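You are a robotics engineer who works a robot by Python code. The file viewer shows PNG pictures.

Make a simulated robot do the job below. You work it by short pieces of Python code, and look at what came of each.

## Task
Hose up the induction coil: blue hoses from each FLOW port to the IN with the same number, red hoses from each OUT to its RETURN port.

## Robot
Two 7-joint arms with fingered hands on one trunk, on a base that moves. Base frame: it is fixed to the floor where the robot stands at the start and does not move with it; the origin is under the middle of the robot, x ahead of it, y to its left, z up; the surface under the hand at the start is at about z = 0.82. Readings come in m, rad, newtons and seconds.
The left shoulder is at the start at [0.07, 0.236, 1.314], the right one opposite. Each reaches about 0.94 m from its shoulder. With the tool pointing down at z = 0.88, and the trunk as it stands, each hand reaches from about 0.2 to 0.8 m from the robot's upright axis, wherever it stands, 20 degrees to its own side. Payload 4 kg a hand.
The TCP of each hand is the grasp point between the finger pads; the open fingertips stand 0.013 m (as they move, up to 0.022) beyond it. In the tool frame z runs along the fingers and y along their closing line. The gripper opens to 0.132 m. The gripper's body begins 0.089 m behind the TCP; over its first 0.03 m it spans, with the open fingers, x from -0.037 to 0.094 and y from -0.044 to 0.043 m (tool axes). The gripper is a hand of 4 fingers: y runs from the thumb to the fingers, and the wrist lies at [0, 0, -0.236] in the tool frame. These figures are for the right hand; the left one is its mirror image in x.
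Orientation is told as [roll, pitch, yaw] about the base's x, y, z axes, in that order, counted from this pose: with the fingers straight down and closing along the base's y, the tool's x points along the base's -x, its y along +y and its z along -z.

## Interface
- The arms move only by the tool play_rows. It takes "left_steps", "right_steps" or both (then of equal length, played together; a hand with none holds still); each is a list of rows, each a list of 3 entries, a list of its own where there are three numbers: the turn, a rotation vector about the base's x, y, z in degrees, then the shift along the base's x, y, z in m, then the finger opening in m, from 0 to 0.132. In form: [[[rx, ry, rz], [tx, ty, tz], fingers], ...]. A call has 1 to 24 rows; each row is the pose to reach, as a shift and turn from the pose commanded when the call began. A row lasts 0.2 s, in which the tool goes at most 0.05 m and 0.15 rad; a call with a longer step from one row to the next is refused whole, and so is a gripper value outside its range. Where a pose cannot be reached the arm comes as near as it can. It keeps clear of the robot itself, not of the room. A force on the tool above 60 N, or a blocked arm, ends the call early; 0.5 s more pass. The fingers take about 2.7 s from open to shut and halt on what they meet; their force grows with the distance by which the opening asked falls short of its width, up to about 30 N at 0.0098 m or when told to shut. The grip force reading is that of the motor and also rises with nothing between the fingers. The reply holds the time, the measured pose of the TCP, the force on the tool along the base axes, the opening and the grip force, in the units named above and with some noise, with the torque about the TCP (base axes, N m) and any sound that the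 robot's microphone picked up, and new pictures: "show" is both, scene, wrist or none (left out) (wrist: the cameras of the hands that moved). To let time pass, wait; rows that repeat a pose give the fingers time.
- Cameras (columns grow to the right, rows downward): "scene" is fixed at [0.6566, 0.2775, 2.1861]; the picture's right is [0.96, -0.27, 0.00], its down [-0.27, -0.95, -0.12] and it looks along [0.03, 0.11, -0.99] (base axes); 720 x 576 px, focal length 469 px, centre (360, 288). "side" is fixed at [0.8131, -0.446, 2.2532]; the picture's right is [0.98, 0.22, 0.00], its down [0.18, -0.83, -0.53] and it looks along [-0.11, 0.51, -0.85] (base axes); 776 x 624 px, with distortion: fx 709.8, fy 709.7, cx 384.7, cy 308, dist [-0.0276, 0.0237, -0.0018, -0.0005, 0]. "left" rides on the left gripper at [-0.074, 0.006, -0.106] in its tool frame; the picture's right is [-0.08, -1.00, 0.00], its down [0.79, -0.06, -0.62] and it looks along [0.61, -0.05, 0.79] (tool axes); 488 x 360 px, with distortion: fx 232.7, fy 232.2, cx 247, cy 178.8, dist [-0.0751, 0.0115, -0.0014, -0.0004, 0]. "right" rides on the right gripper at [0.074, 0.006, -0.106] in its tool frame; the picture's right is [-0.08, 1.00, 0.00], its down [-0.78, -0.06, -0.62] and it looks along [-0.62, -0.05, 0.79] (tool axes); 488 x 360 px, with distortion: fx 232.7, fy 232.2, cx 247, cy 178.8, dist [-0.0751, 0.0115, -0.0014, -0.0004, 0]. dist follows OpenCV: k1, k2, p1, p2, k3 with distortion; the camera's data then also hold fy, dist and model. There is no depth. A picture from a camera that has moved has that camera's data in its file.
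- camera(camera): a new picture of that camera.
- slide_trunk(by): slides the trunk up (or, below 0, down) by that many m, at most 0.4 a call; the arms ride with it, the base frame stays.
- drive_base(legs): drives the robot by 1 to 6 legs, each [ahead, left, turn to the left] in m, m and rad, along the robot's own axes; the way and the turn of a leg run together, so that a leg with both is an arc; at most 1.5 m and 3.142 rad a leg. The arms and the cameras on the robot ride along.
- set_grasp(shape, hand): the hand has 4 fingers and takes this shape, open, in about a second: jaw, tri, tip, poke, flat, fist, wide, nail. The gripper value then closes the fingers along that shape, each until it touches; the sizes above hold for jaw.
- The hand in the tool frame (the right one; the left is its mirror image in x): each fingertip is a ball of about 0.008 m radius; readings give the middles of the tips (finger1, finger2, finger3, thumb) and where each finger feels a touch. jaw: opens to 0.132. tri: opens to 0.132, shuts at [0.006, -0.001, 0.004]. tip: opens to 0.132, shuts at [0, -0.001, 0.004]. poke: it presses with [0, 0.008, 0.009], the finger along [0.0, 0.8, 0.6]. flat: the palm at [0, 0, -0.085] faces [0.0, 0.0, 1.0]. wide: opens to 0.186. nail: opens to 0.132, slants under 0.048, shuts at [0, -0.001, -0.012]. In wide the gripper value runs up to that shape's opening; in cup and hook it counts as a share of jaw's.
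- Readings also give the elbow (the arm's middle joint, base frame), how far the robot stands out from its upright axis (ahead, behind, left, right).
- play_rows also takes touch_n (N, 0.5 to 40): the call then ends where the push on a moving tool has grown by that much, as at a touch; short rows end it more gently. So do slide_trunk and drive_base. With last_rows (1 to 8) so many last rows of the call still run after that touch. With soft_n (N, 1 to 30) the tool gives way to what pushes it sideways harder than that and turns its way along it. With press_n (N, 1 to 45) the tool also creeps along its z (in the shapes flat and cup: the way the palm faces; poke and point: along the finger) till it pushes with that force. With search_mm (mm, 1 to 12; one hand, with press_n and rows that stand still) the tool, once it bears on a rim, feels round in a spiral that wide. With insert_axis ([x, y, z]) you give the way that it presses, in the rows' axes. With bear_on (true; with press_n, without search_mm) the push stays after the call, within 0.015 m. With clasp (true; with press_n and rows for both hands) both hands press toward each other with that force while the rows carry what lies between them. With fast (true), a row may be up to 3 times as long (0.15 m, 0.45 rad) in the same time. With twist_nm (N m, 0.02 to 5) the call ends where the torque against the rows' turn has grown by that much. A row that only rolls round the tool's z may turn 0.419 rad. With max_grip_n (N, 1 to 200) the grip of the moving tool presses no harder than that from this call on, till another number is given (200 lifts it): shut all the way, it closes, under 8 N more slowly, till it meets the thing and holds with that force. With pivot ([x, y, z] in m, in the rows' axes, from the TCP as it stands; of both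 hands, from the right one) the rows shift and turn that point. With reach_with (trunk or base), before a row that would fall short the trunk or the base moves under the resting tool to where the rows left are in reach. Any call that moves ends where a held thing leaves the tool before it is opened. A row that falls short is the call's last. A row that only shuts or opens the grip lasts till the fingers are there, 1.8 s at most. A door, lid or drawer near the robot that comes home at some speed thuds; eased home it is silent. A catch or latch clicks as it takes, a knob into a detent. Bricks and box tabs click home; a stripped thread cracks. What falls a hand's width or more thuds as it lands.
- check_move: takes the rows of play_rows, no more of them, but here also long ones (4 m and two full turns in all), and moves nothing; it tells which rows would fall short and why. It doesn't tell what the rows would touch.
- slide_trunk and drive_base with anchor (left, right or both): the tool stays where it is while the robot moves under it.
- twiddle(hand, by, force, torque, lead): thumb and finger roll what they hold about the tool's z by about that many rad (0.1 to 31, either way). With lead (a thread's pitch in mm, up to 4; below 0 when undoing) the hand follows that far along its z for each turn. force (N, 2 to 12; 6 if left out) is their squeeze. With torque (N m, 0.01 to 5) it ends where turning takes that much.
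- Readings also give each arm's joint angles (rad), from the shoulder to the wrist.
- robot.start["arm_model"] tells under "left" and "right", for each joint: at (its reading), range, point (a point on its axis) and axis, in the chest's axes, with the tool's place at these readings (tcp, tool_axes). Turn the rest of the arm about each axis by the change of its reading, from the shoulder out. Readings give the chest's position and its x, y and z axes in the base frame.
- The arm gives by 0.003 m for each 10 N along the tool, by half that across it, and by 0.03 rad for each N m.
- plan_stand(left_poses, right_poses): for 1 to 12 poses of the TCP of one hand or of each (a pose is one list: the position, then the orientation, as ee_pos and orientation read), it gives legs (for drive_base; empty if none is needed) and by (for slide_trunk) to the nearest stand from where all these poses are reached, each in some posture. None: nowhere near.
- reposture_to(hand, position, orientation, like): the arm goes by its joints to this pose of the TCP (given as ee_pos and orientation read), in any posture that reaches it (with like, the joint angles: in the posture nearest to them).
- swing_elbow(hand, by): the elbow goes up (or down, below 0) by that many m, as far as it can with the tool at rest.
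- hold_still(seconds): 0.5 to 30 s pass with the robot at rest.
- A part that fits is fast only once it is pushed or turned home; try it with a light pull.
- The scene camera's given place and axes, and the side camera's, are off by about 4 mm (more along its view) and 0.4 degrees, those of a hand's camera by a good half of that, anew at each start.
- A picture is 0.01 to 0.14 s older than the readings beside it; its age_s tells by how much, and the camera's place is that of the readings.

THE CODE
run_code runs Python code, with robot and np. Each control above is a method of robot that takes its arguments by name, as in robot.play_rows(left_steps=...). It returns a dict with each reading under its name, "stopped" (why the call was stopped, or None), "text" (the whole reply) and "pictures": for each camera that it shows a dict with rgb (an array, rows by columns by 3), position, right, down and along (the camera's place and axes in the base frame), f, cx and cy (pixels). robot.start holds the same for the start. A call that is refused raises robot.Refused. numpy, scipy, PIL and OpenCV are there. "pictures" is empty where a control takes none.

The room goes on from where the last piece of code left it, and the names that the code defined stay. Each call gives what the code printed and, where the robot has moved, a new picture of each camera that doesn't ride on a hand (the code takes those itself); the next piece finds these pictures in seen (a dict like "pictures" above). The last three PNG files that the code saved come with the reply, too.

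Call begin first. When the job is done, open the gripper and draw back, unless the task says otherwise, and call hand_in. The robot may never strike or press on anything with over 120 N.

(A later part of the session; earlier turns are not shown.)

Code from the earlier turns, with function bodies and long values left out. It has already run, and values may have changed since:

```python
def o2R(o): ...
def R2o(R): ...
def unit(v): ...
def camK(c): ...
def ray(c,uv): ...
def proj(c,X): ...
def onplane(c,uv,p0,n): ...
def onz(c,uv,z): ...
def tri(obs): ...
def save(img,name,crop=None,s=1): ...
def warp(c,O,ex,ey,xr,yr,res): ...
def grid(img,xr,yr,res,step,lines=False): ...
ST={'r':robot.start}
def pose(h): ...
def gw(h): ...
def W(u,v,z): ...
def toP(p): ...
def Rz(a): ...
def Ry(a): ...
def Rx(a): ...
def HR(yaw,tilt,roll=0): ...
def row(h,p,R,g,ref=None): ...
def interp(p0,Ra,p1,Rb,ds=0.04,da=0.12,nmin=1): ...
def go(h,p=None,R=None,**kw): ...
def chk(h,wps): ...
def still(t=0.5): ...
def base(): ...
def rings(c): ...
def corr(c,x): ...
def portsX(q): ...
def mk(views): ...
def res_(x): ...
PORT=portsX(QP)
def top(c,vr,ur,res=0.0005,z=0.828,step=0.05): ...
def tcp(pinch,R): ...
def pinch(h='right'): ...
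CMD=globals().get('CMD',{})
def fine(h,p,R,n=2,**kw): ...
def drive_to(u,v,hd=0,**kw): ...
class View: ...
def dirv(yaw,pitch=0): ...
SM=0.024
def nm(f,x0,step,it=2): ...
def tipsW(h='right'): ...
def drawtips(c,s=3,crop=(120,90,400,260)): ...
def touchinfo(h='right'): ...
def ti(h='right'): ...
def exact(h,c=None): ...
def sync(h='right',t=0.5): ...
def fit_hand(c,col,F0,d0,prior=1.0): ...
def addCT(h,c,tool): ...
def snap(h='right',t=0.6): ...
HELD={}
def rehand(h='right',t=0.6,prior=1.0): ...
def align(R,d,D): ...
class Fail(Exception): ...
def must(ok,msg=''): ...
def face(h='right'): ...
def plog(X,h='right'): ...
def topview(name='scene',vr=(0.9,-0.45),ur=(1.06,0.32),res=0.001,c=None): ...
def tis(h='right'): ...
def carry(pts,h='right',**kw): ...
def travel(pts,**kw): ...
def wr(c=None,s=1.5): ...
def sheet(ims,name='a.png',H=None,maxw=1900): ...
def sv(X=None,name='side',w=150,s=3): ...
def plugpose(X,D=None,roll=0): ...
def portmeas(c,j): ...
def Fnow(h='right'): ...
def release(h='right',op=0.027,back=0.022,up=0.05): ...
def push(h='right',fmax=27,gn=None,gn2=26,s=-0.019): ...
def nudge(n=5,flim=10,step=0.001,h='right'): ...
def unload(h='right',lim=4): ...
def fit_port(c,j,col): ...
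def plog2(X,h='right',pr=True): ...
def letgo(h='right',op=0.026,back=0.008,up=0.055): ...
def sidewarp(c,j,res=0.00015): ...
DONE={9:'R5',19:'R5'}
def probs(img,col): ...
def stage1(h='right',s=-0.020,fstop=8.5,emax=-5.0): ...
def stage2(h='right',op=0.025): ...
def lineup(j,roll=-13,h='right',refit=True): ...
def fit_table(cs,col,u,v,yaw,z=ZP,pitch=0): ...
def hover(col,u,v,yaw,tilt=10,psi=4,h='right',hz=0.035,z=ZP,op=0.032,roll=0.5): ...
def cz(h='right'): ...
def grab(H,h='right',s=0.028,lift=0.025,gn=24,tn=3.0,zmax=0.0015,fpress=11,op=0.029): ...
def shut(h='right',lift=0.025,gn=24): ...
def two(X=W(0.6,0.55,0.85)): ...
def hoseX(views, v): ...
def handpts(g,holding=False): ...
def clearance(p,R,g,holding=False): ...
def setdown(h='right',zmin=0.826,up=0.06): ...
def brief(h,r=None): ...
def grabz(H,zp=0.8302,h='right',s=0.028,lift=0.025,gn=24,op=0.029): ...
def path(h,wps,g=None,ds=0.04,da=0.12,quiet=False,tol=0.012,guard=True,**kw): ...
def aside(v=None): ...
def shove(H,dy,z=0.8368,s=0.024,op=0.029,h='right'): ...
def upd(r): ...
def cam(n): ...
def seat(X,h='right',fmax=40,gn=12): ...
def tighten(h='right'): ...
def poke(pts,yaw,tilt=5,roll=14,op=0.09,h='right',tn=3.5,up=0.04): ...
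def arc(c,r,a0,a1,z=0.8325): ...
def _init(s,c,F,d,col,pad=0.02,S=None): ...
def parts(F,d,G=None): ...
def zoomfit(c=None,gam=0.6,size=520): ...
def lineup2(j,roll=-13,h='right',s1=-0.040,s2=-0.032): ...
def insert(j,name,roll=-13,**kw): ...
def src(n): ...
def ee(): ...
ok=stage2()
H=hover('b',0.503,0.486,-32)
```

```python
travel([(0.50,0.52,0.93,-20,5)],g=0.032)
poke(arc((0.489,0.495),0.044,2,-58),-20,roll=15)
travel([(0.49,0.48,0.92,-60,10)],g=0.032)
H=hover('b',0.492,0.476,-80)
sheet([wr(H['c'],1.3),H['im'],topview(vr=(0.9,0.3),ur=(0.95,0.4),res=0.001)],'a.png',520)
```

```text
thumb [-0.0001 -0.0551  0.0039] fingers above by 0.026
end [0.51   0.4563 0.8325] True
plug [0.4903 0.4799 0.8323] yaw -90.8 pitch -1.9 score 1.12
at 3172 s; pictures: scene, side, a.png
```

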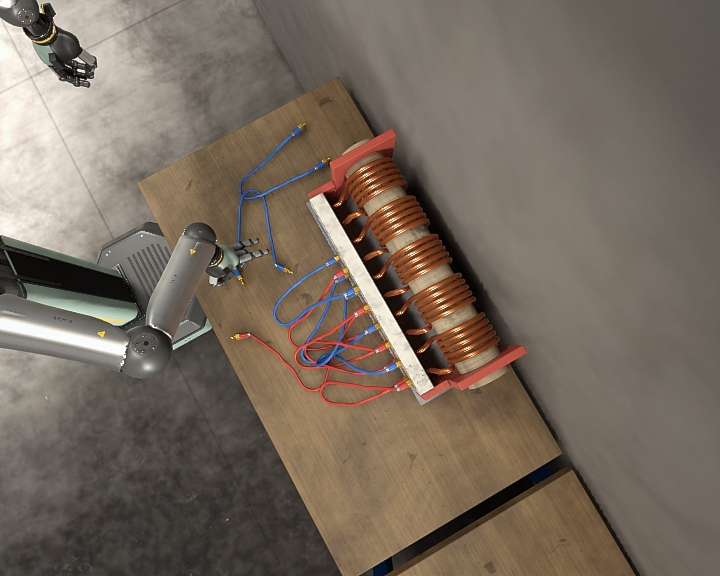

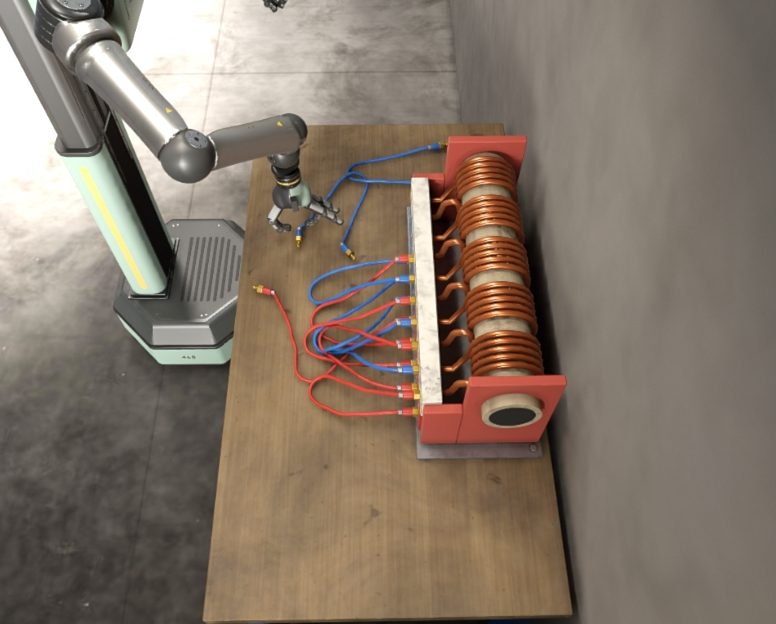

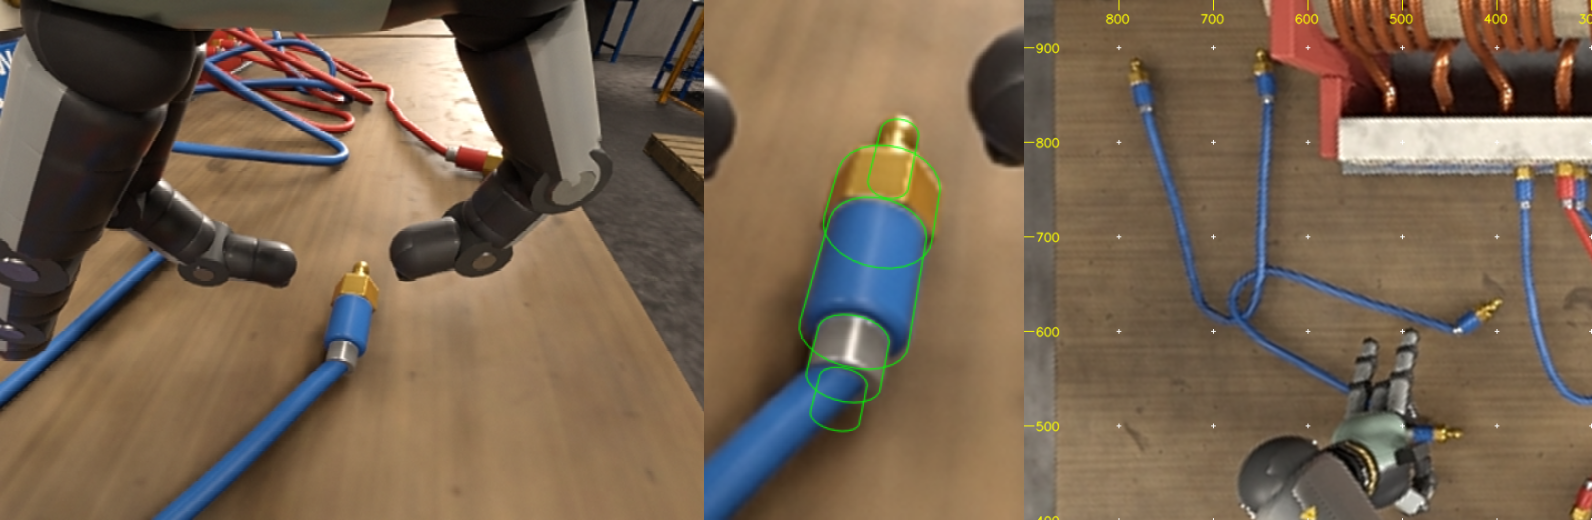

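```python
H=hover('b',0.4903,0.4799,-91)
grab(H,gn=24,s=0.027)
sheet([wr(s=1.2),zoomfit(size=430)],'a.png',430)
```

```text
plug [0.491  0.4806 0.8323] yaw -90.7 pitch -1.9 score 0.99
plug [0.4898 0.4803 0.8327] yaw -90.7 pitch -2.9 score 1.00
829.8:0.5---x 829.6:3.9---x 829.6:3.8x--x 829.4:7.8xx-x
   w 0.0172 gf 6.8 touch [[24, 102, -5], [0, 8, -14], [-22, 93, 3], [1, -13, -11]] idle [23, 101, -10] [-23, 93, -4]
   w 0.0129 gf 10.8 touch [None, [0, 7, -13], None, [0, -12, -11]] idle [23, 78, 3] [-23, 79, 3]
  in hand: s 30.8 lat -1.3 up -0.0 yaw -87.5 pitch -7.4 score 0.30
at 3198 s; pictures: scene, side, a.png
```

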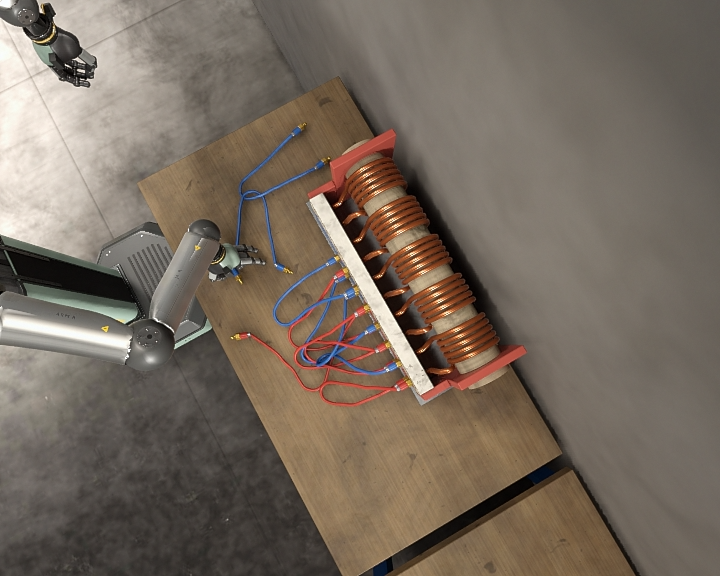

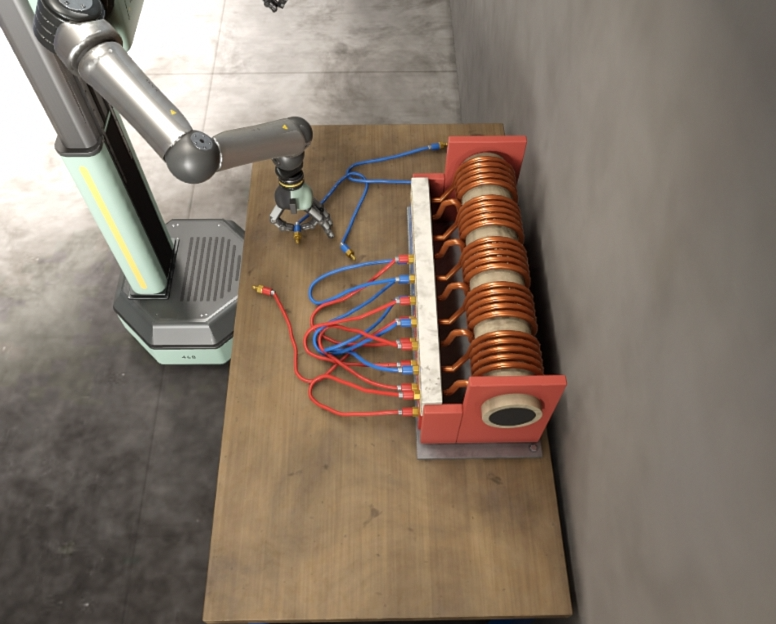

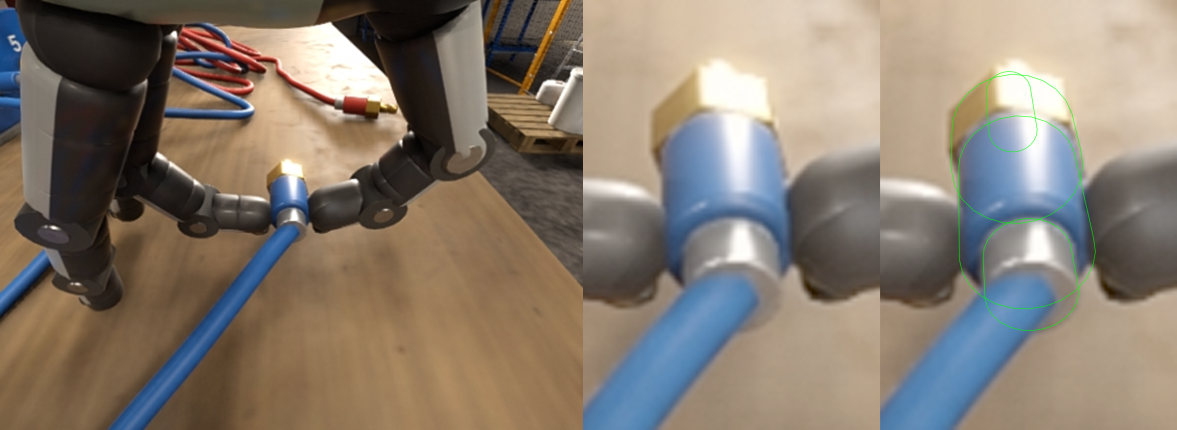

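```python
s_=''.join(open(f'/workdir/runs/start0/lib{k}.py').read() for k in [0,1,2])
i=s_.rfind('def parts('); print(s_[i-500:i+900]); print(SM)
rehand(); tis()
sheet([zoomfit(size=430,gam=1.2),sv(w=50,s=6),sv(name='scene',w=40,s=6)],'a.png',430)
```

```text
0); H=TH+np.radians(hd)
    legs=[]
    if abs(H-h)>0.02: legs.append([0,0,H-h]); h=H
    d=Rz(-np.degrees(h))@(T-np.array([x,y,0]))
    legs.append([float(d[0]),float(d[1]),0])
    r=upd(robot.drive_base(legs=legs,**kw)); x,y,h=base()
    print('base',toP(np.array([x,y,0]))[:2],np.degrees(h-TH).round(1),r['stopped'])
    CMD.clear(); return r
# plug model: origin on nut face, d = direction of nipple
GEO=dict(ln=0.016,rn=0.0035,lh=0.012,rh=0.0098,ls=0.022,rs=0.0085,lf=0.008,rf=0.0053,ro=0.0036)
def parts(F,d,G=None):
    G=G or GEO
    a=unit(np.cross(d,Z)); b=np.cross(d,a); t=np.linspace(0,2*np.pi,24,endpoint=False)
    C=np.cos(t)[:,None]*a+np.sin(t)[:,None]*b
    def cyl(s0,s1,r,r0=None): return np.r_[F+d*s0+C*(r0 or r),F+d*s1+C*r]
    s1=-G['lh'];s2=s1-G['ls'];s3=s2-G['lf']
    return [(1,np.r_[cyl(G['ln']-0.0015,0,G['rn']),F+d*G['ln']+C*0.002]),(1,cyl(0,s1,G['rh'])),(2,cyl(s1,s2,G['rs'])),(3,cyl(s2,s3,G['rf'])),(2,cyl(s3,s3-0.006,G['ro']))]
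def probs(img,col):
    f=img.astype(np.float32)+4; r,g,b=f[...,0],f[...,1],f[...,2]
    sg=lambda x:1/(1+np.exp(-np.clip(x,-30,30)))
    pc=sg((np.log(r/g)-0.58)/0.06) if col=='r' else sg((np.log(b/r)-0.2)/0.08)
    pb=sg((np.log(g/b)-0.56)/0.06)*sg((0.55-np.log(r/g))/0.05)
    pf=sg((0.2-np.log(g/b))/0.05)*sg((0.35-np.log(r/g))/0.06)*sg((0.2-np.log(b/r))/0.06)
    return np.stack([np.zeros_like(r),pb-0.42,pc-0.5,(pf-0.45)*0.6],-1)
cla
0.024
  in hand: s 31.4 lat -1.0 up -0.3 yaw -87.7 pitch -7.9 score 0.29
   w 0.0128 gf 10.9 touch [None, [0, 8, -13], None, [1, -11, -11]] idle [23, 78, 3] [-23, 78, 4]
at 3203 s; pictures: scene, side, a.png
```

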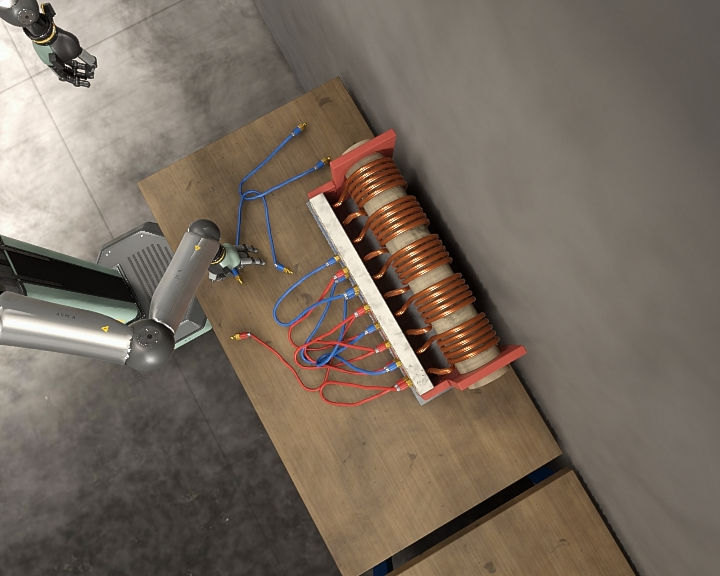

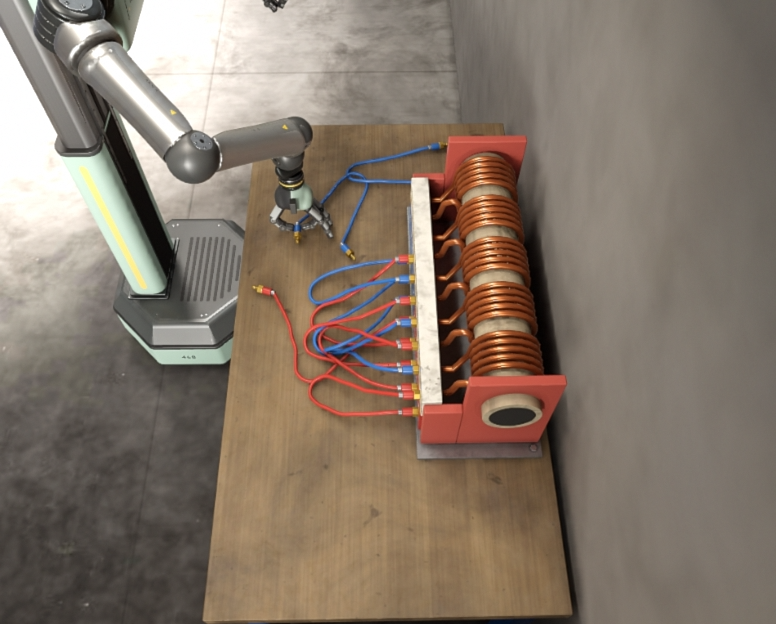

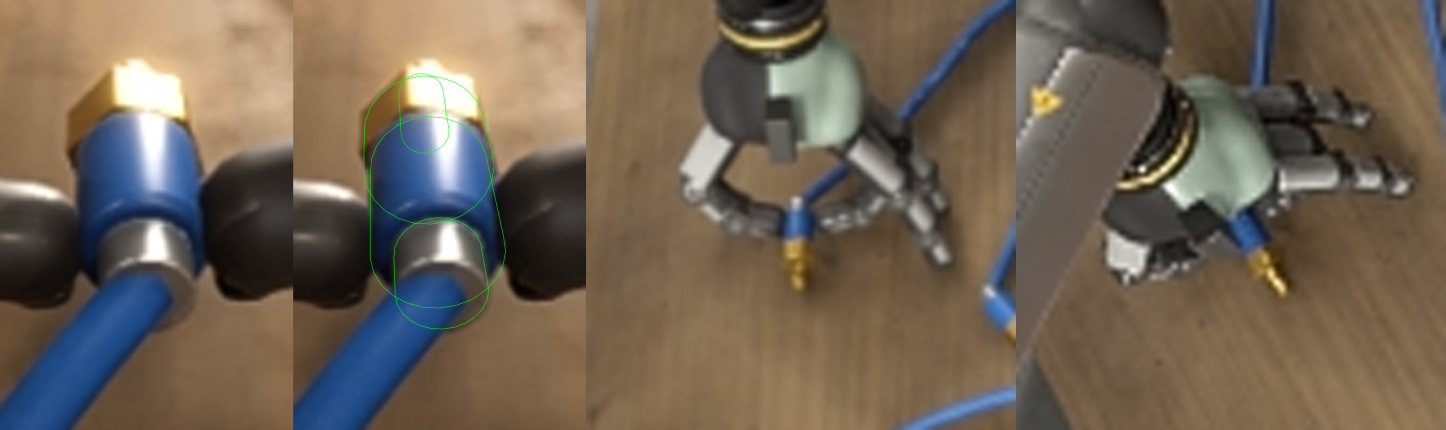

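```python
setdown(up=0.035)
H=hover('b',0.4903,0.4799,-88)
grab(H,gn=24,s=0.0235)
sheet([wr(s=1.2),zoomfit(size=430,gam=1.0)],'a.png',430)
```

```text
r t=3211 pinch [0.4898 0.4855 0.8312] F [ 0.1  0.6 -0.2] w 0.0117 gf 11.1 q [ 1.   0.9 -1.7  1.7 -1.  -0.7  2.2]  
   w 0.0365 gf 0.1 touch [None, None, None, None] idle [24, 102, -12] [-23, 101, -10]
plug [0.494  0.4775 0.832 ] yaw -89.0 pitch -1.1 score 1.03
plug [0.4943 0.4798 0.8324] yaw -89.2 pitch -2.1 score 1.05
830.2:1.4x--- 829.0:3.4x--x 830.4:5.0x--x 830.2:6.9---x 830.1:8.9xx-x
   w 0.0167 gf 6.9 touch [[23, 100, -5], [0, 8, -13], None, [2, -13, -10]] idle [23, 101, -11] [-23, 96, -7]
   w 0.0126 gf 11.2 touch [None, [0, 7, -13], None, [0, -12, -11]] idle [23, 78, 3] [-23, 79, 3]
  in hand: s 23.6 lat -1.5 up 0.4 yaw -87.8 pitch -4.5 score 0.45
at 3242 s; pictures: scene, side, a.png
```

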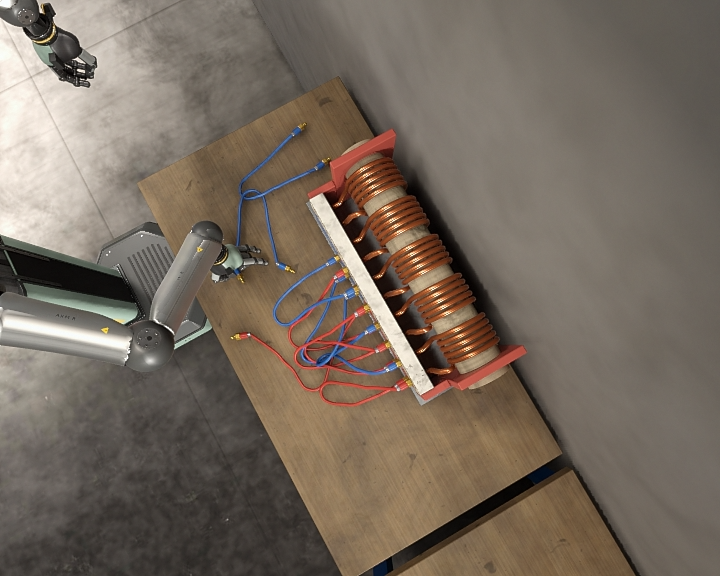

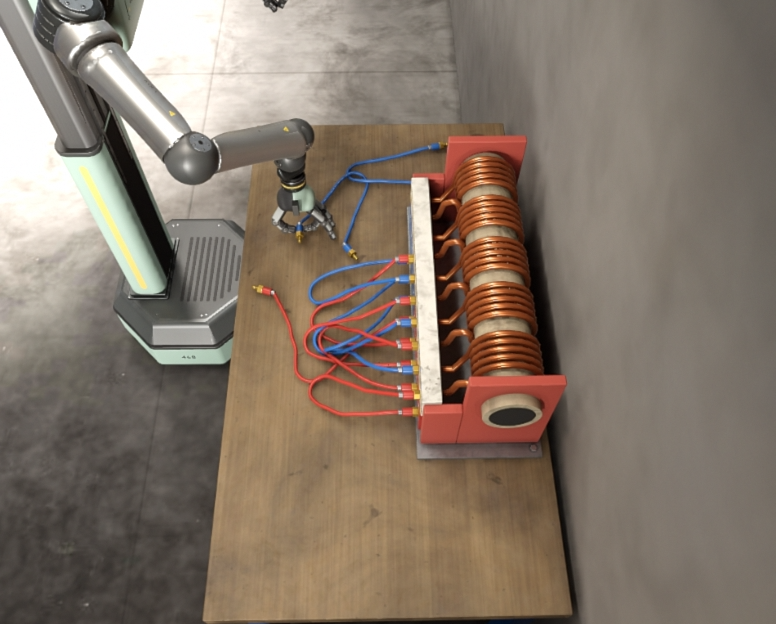

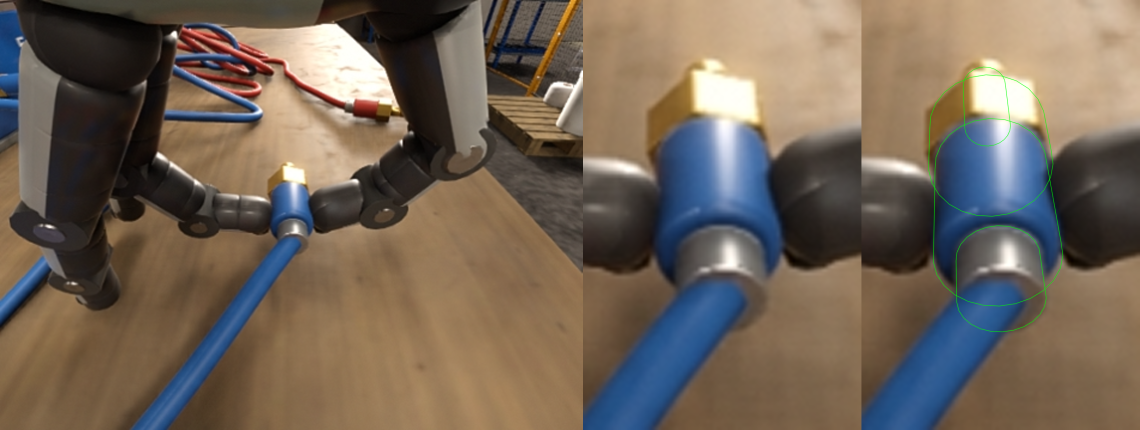

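```python
carry([(0.50,0.50,0.93,-88,10),(0.53,0.56,1.02,-85,10)],quiet=True)
drive_to(0.04,0.90,anchor='right'); sync()
carry([(0.57,0.65,1.10,-75,10),(0.59,0.69,1.17,-60,10)],quiet=True,touch_n=4)
still(0.6); tis(); print(Fnow('right'))
sheet([wr(s=1.3),sv(W(0.65,0.62,0.95),'side',130,2),sv(W(0.65,0.62,0.85),'scene',110,2)],'a.png',520)
```

```text
base [0.0512 0.9014] -0.3 None
   w 0.0109 gf 23.6 touch [None, [0, 8, -13], None, [0, -11, -12]] idle [22, 77, 4] [-23, 78, 3]
[-0.0092  0.3928 -0.57  ]
at 3263 s; pictures: scene, side, a.png
```

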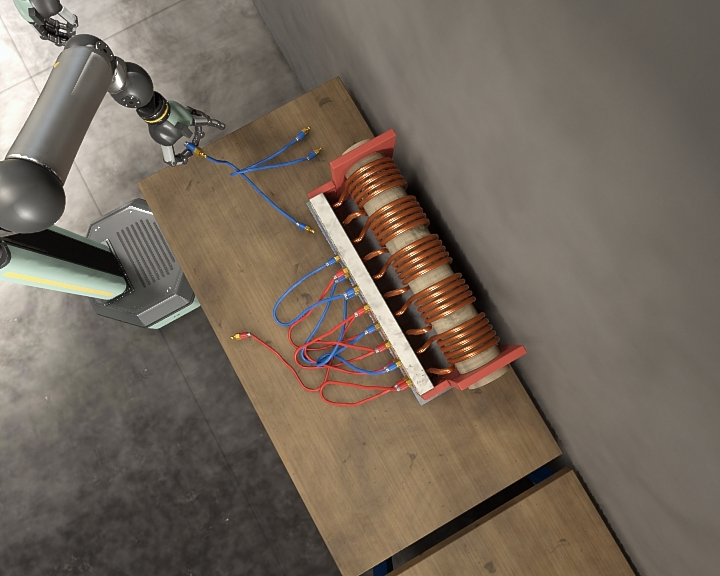

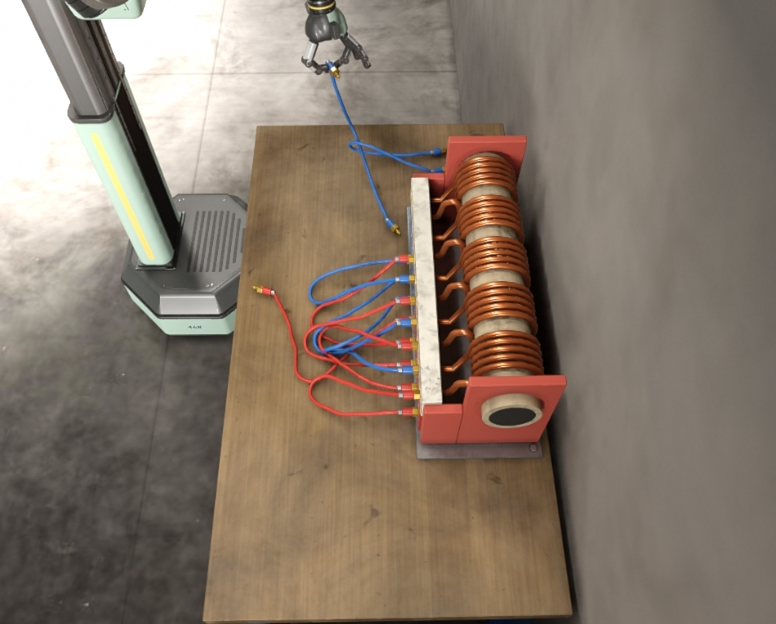

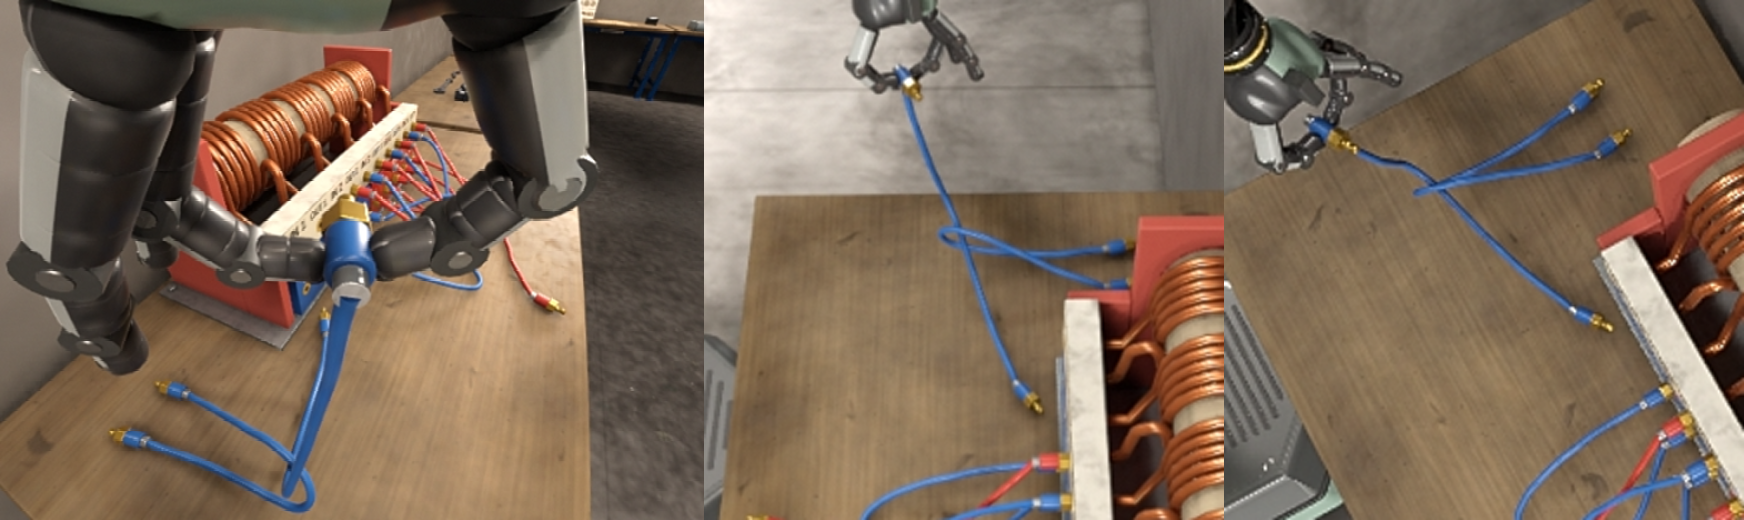

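```python
carry([(0.61,0.68,1.24,-35,12),(0.63,0.67,1.30,-10,15)],quiet=True,touch_n=4)
still(0.6); tis(); print(Fnow('right')); brief('right')
sheet([wr(s=1.3),sv(W(0.65,0.62,0.95),'side',130,2),sv(W(0.65,0.62,0.85),'scene',110,2)],'a.png',520)
```

```text
w 0.0109 gf 24.0 touch [None, [0, 8, -12], None, [0, -11, -12]] idle [22, 77, 4] [-23, 78, 3]
[ 0.0509 -0.2177 -1.01  ]
r t=3272 pinch [0.6294 0.6702 1.3014] F [ 0.1 -0.2 -1. ] w 0.0109 gf 24.0 q [ 2.4  0.6 -2.2  1.8 -1.2  0.4  1.3]
at 3273 s; pictures: scene, side, a.png
```

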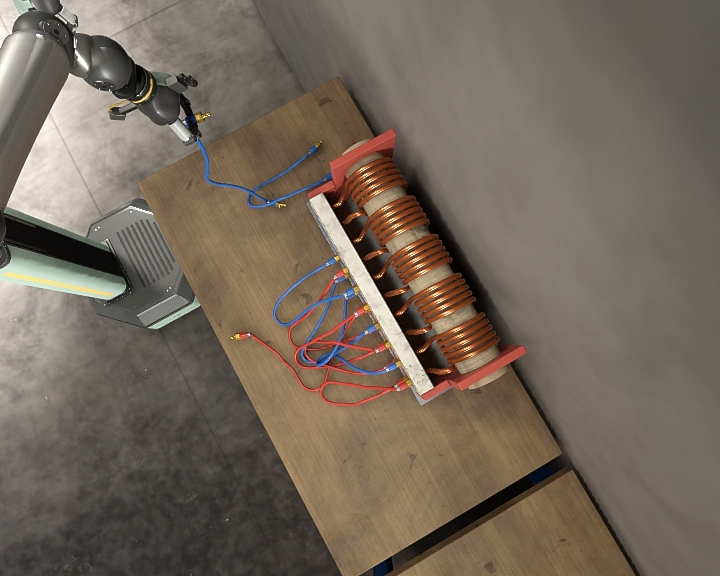

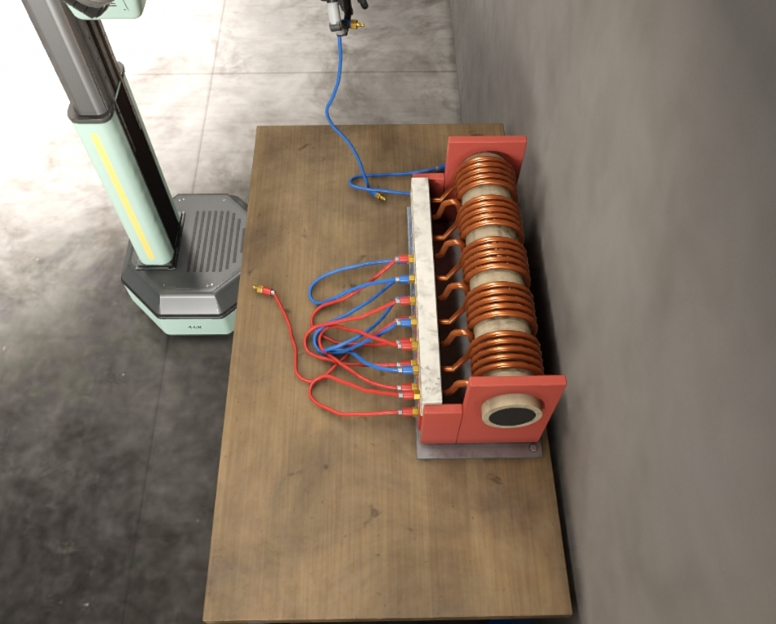

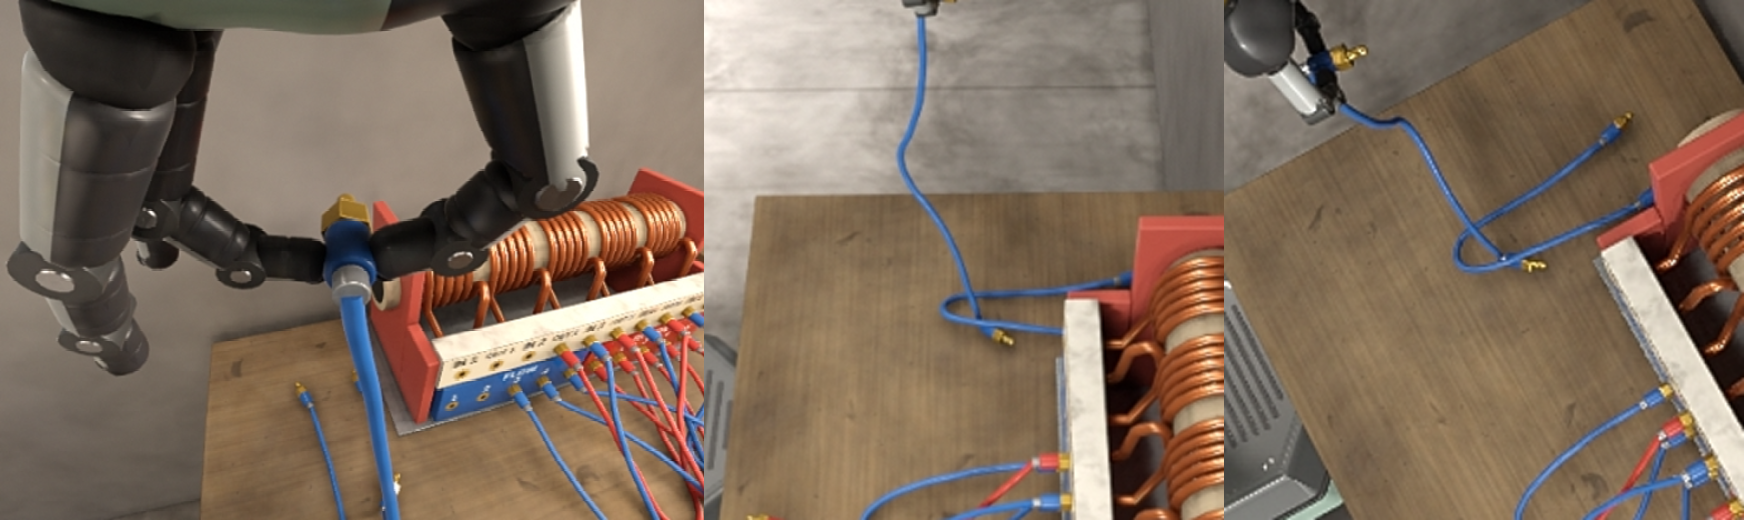

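```python
carry([(0.64,0.66,1.335,-5,16),(0.64,0.66,1.36,0,18)],quiet=True,touch_n=4,ds=0.008)
still(0.6); tis(); print(Fnow('right')); brief('right')
sheet([wr(s=1.3),sv(W(0.67,0.62,0.85),'side',65,4),sv(W(0.67,0.62,0.85),'scene',55,4)],'a.png',520)
```

```text
w 0.0109 gf 24.1 touch [None, [1, 9, -13], None, [-1, -11, -12]] idle [22, 77, 4] [-23, 78, 3]
[-0.0102 -0.1723 -0.41  ]
r t=3280 pinch [0.6395 0.6617 1.3594] F [-0.  -0.2 -0.4] w 0.0109 gf 24.1 q [ 2.5  0.6 -2.2  1.7 -1.2  0.4  1. ]
at 3281 s; pictures: scene, side, a.png
```

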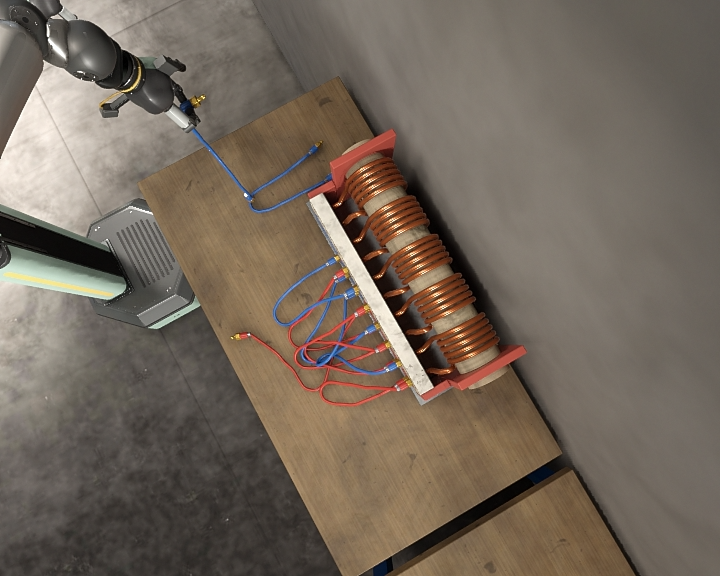

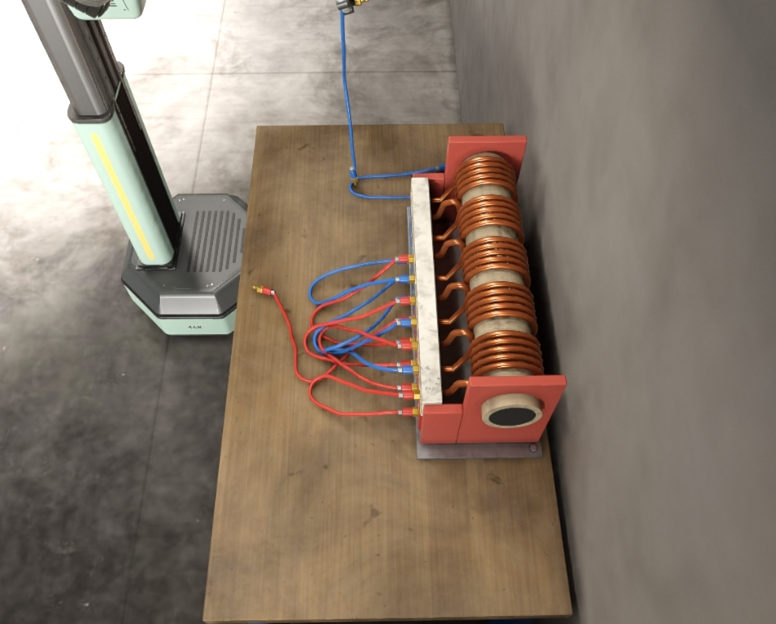

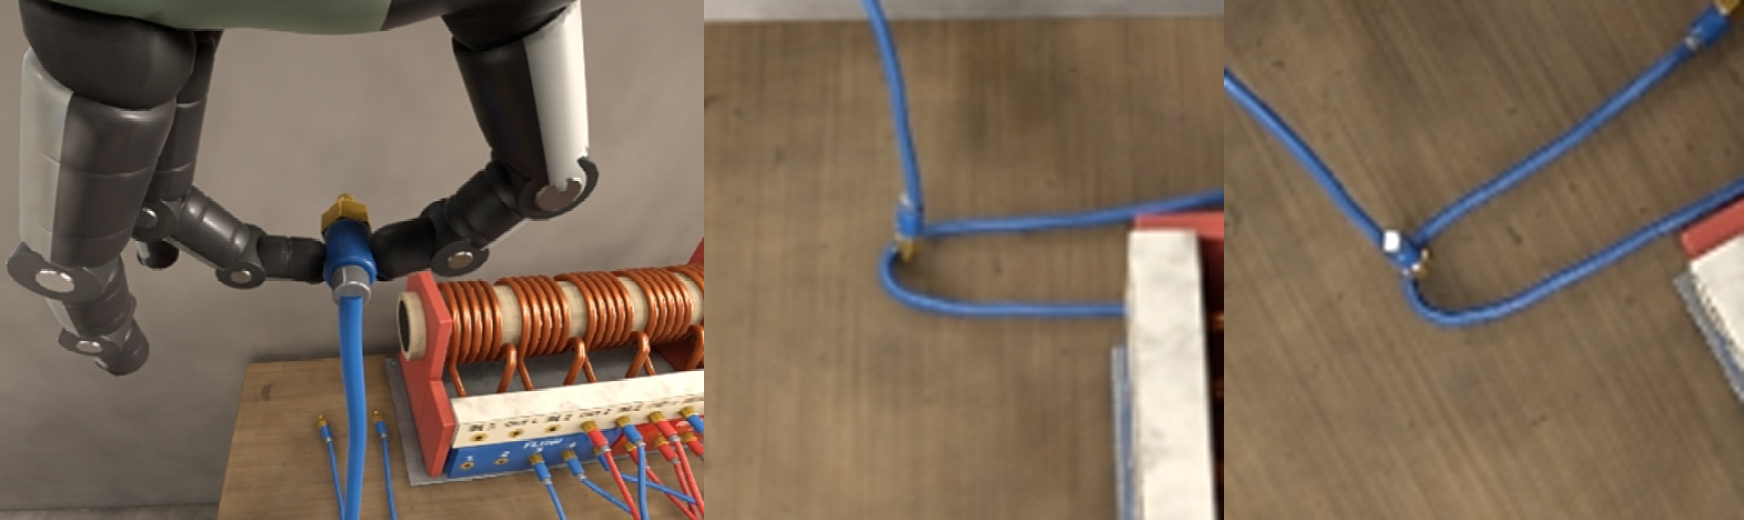

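```python
print(ST['r'].get('chest'), [k for k in ST['r'].keys() if 'trunk' in k or 'chest' in k])
r=upd(robot.slide_trunk(by=0.025)); print(r['stopped']); CMD.clear(); sync(); print(toP(pinch()))
z=pinch()[2]
carry([(0.57,0.63,z,0,18),(0.535,0.60,z,0,18)],quiet=True,touch_n=4,ds=0.008)
still(1.5); tis(); print(Fnow('right')); brief('right')
sheet([wr(s=1.3),sv(W(0.60,0.62,0.85),'side',65,4),sv(W(0.60,0.62,0.85),'scene',55,4)],'a.png',520)
```

```text
None ['trunk travel left (down, up)', 'chest position', 'chest axes']
None
[0.6403 0.6612 1.3846]
   w 0.0109 gf 24.1 touch [None, [0, 8, -13], None, [0, -11, -12]] idle [22, 77, 4] [-23, 78, 3]
[ 0.0232  0.0973 -1.04  ]
r t=3292 pinch [0.5351 0.6007 1.3851] F [ 0.   0.1 -1. ] w 0.0109 gf 24.1 q [ 2.7  0.9 -2.2  2.1 -1.4  0.4  1.1]
at 3294 s; pictures: scene, side, a.png
```

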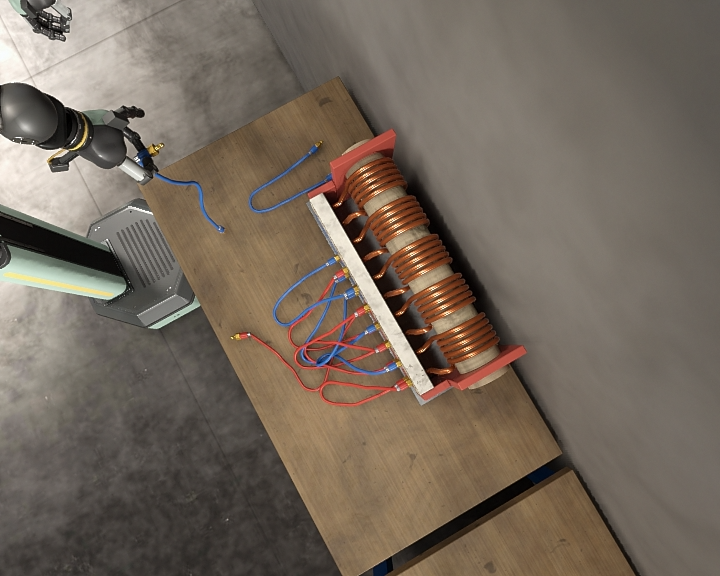

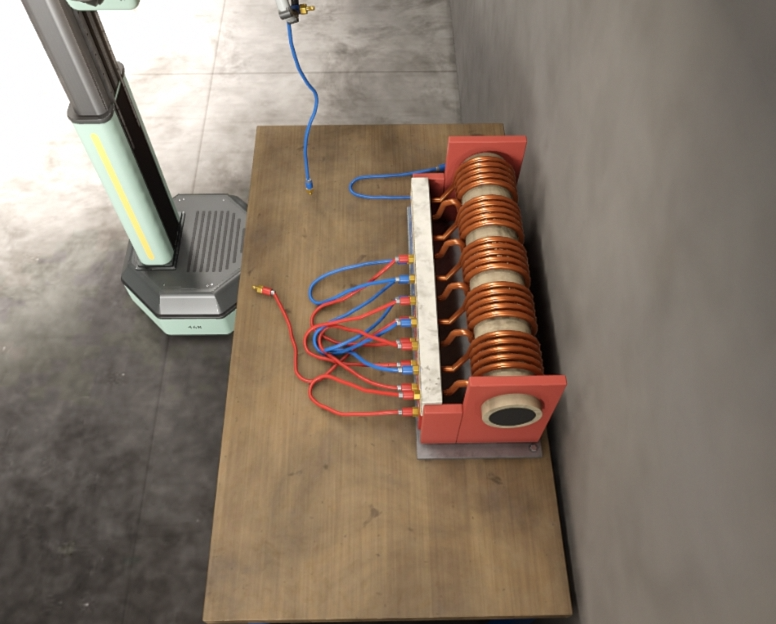

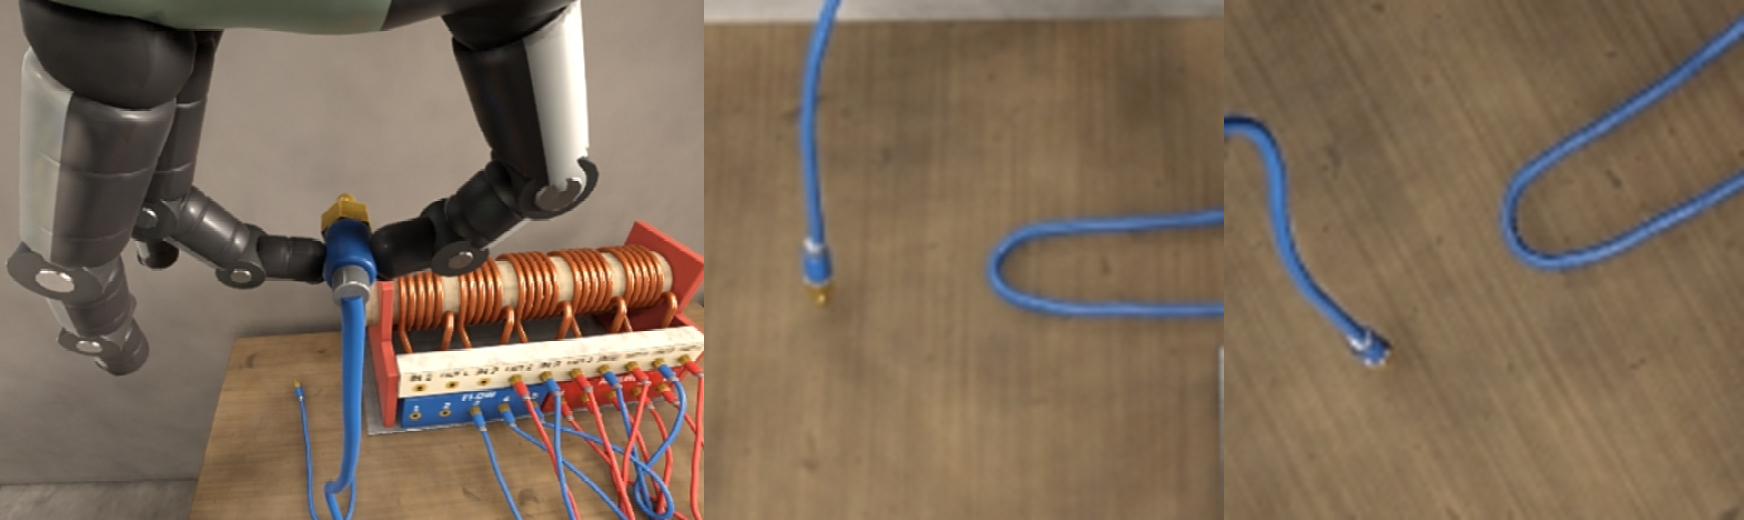

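```python
carry([(0.59,0.55,z,0,18)],quiet=True,ds=0.008); still(1.0)
r=upd(robot.slide_trunk(by=-0.025)); CMD.clear(); sync(); print(toP(pinch()))
carry([(0.575,0.54,1.34,0,17),(0.53,0.50,1.29,0,15),(0.49,0.46,1.22,0,13)],quiet=True,touch_n=4,ds=0.012)
drive_to(0.04,0.66,anchor='right'); sync()
still(0.5); tis(); brief('right')
sheet([wr(s=1.3),sv(W(0.55,0.5,0.95),'side',130,2),sv(W(0.55,0.5,0.85),'scene',110,2)],'a.png',520)
```

```text
[0.5889 0.5505 1.3587]
base [0.0374 0.6577] -0.6 None
   w 0.0119 gf 10.9 touch [None, [0, 7, -12], None, [1, -11, -11]] idle [23, 78, 4] [-22, 78, 2]
r t=3318 pinch [0.4872 0.4567 1.2198] F [ 0.3  0.1 -0.6] w 0.0119 gf 10.9 q [ 2.4  0.7 -2.2  2.3 -1.1  0.2  1.5]
at 3320 s; pictures: scene, side, a.png
```

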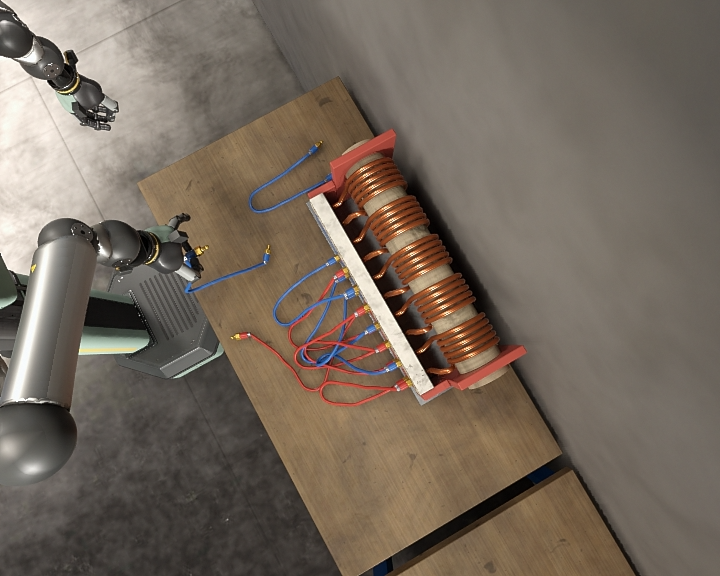

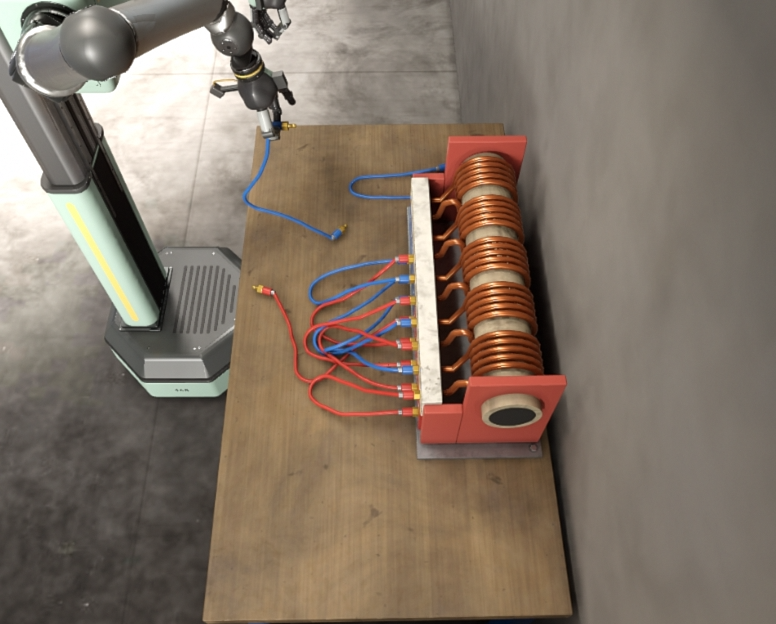

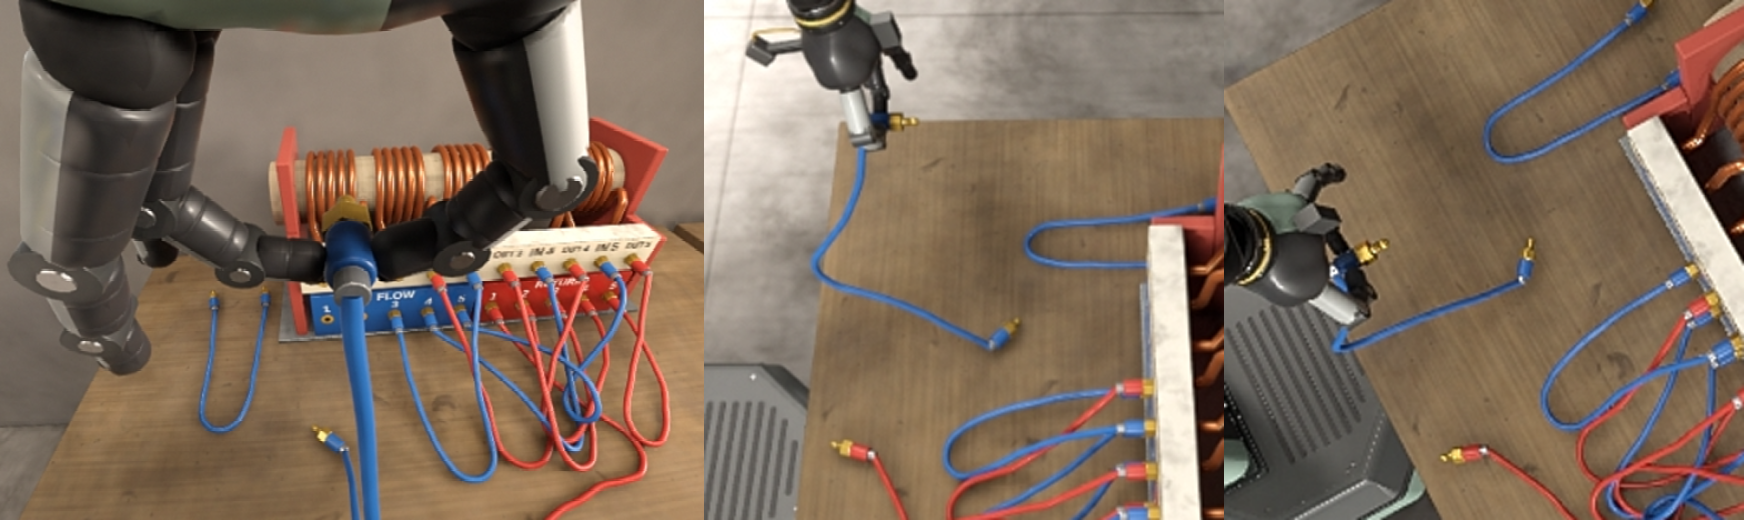

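```python
v=toP(PORT[12])[1]; print(v)
carry([(0.52,0.42,1.14,2,11),(0.59,0.39,1.05,4,11,-4),(0.672,v+0.013,0.987,4,11,-8)],quiet=True,touch_n=4)
rehand(); tis(); print(Fnow('right'))
sheet([wr(s=1.2),zoomfit(size=430),sv(w=120,s=2)],'a.png',430)
```

```text
0.36515471573615477
  in hand: s 23.5 lat -0.7 up -0.1 yaw 1.5 pitch -2.4 score 0.30
   w 0.0118 gf 10.6 touch [None, [0, 7, -12], None, [0, -11, -10]] idle [23, 78, 4] [-22, 78, 2]
[ 0.069  -0.0987 -0.28  ]
at 3339 s; pictures: scene, side, a.png
```

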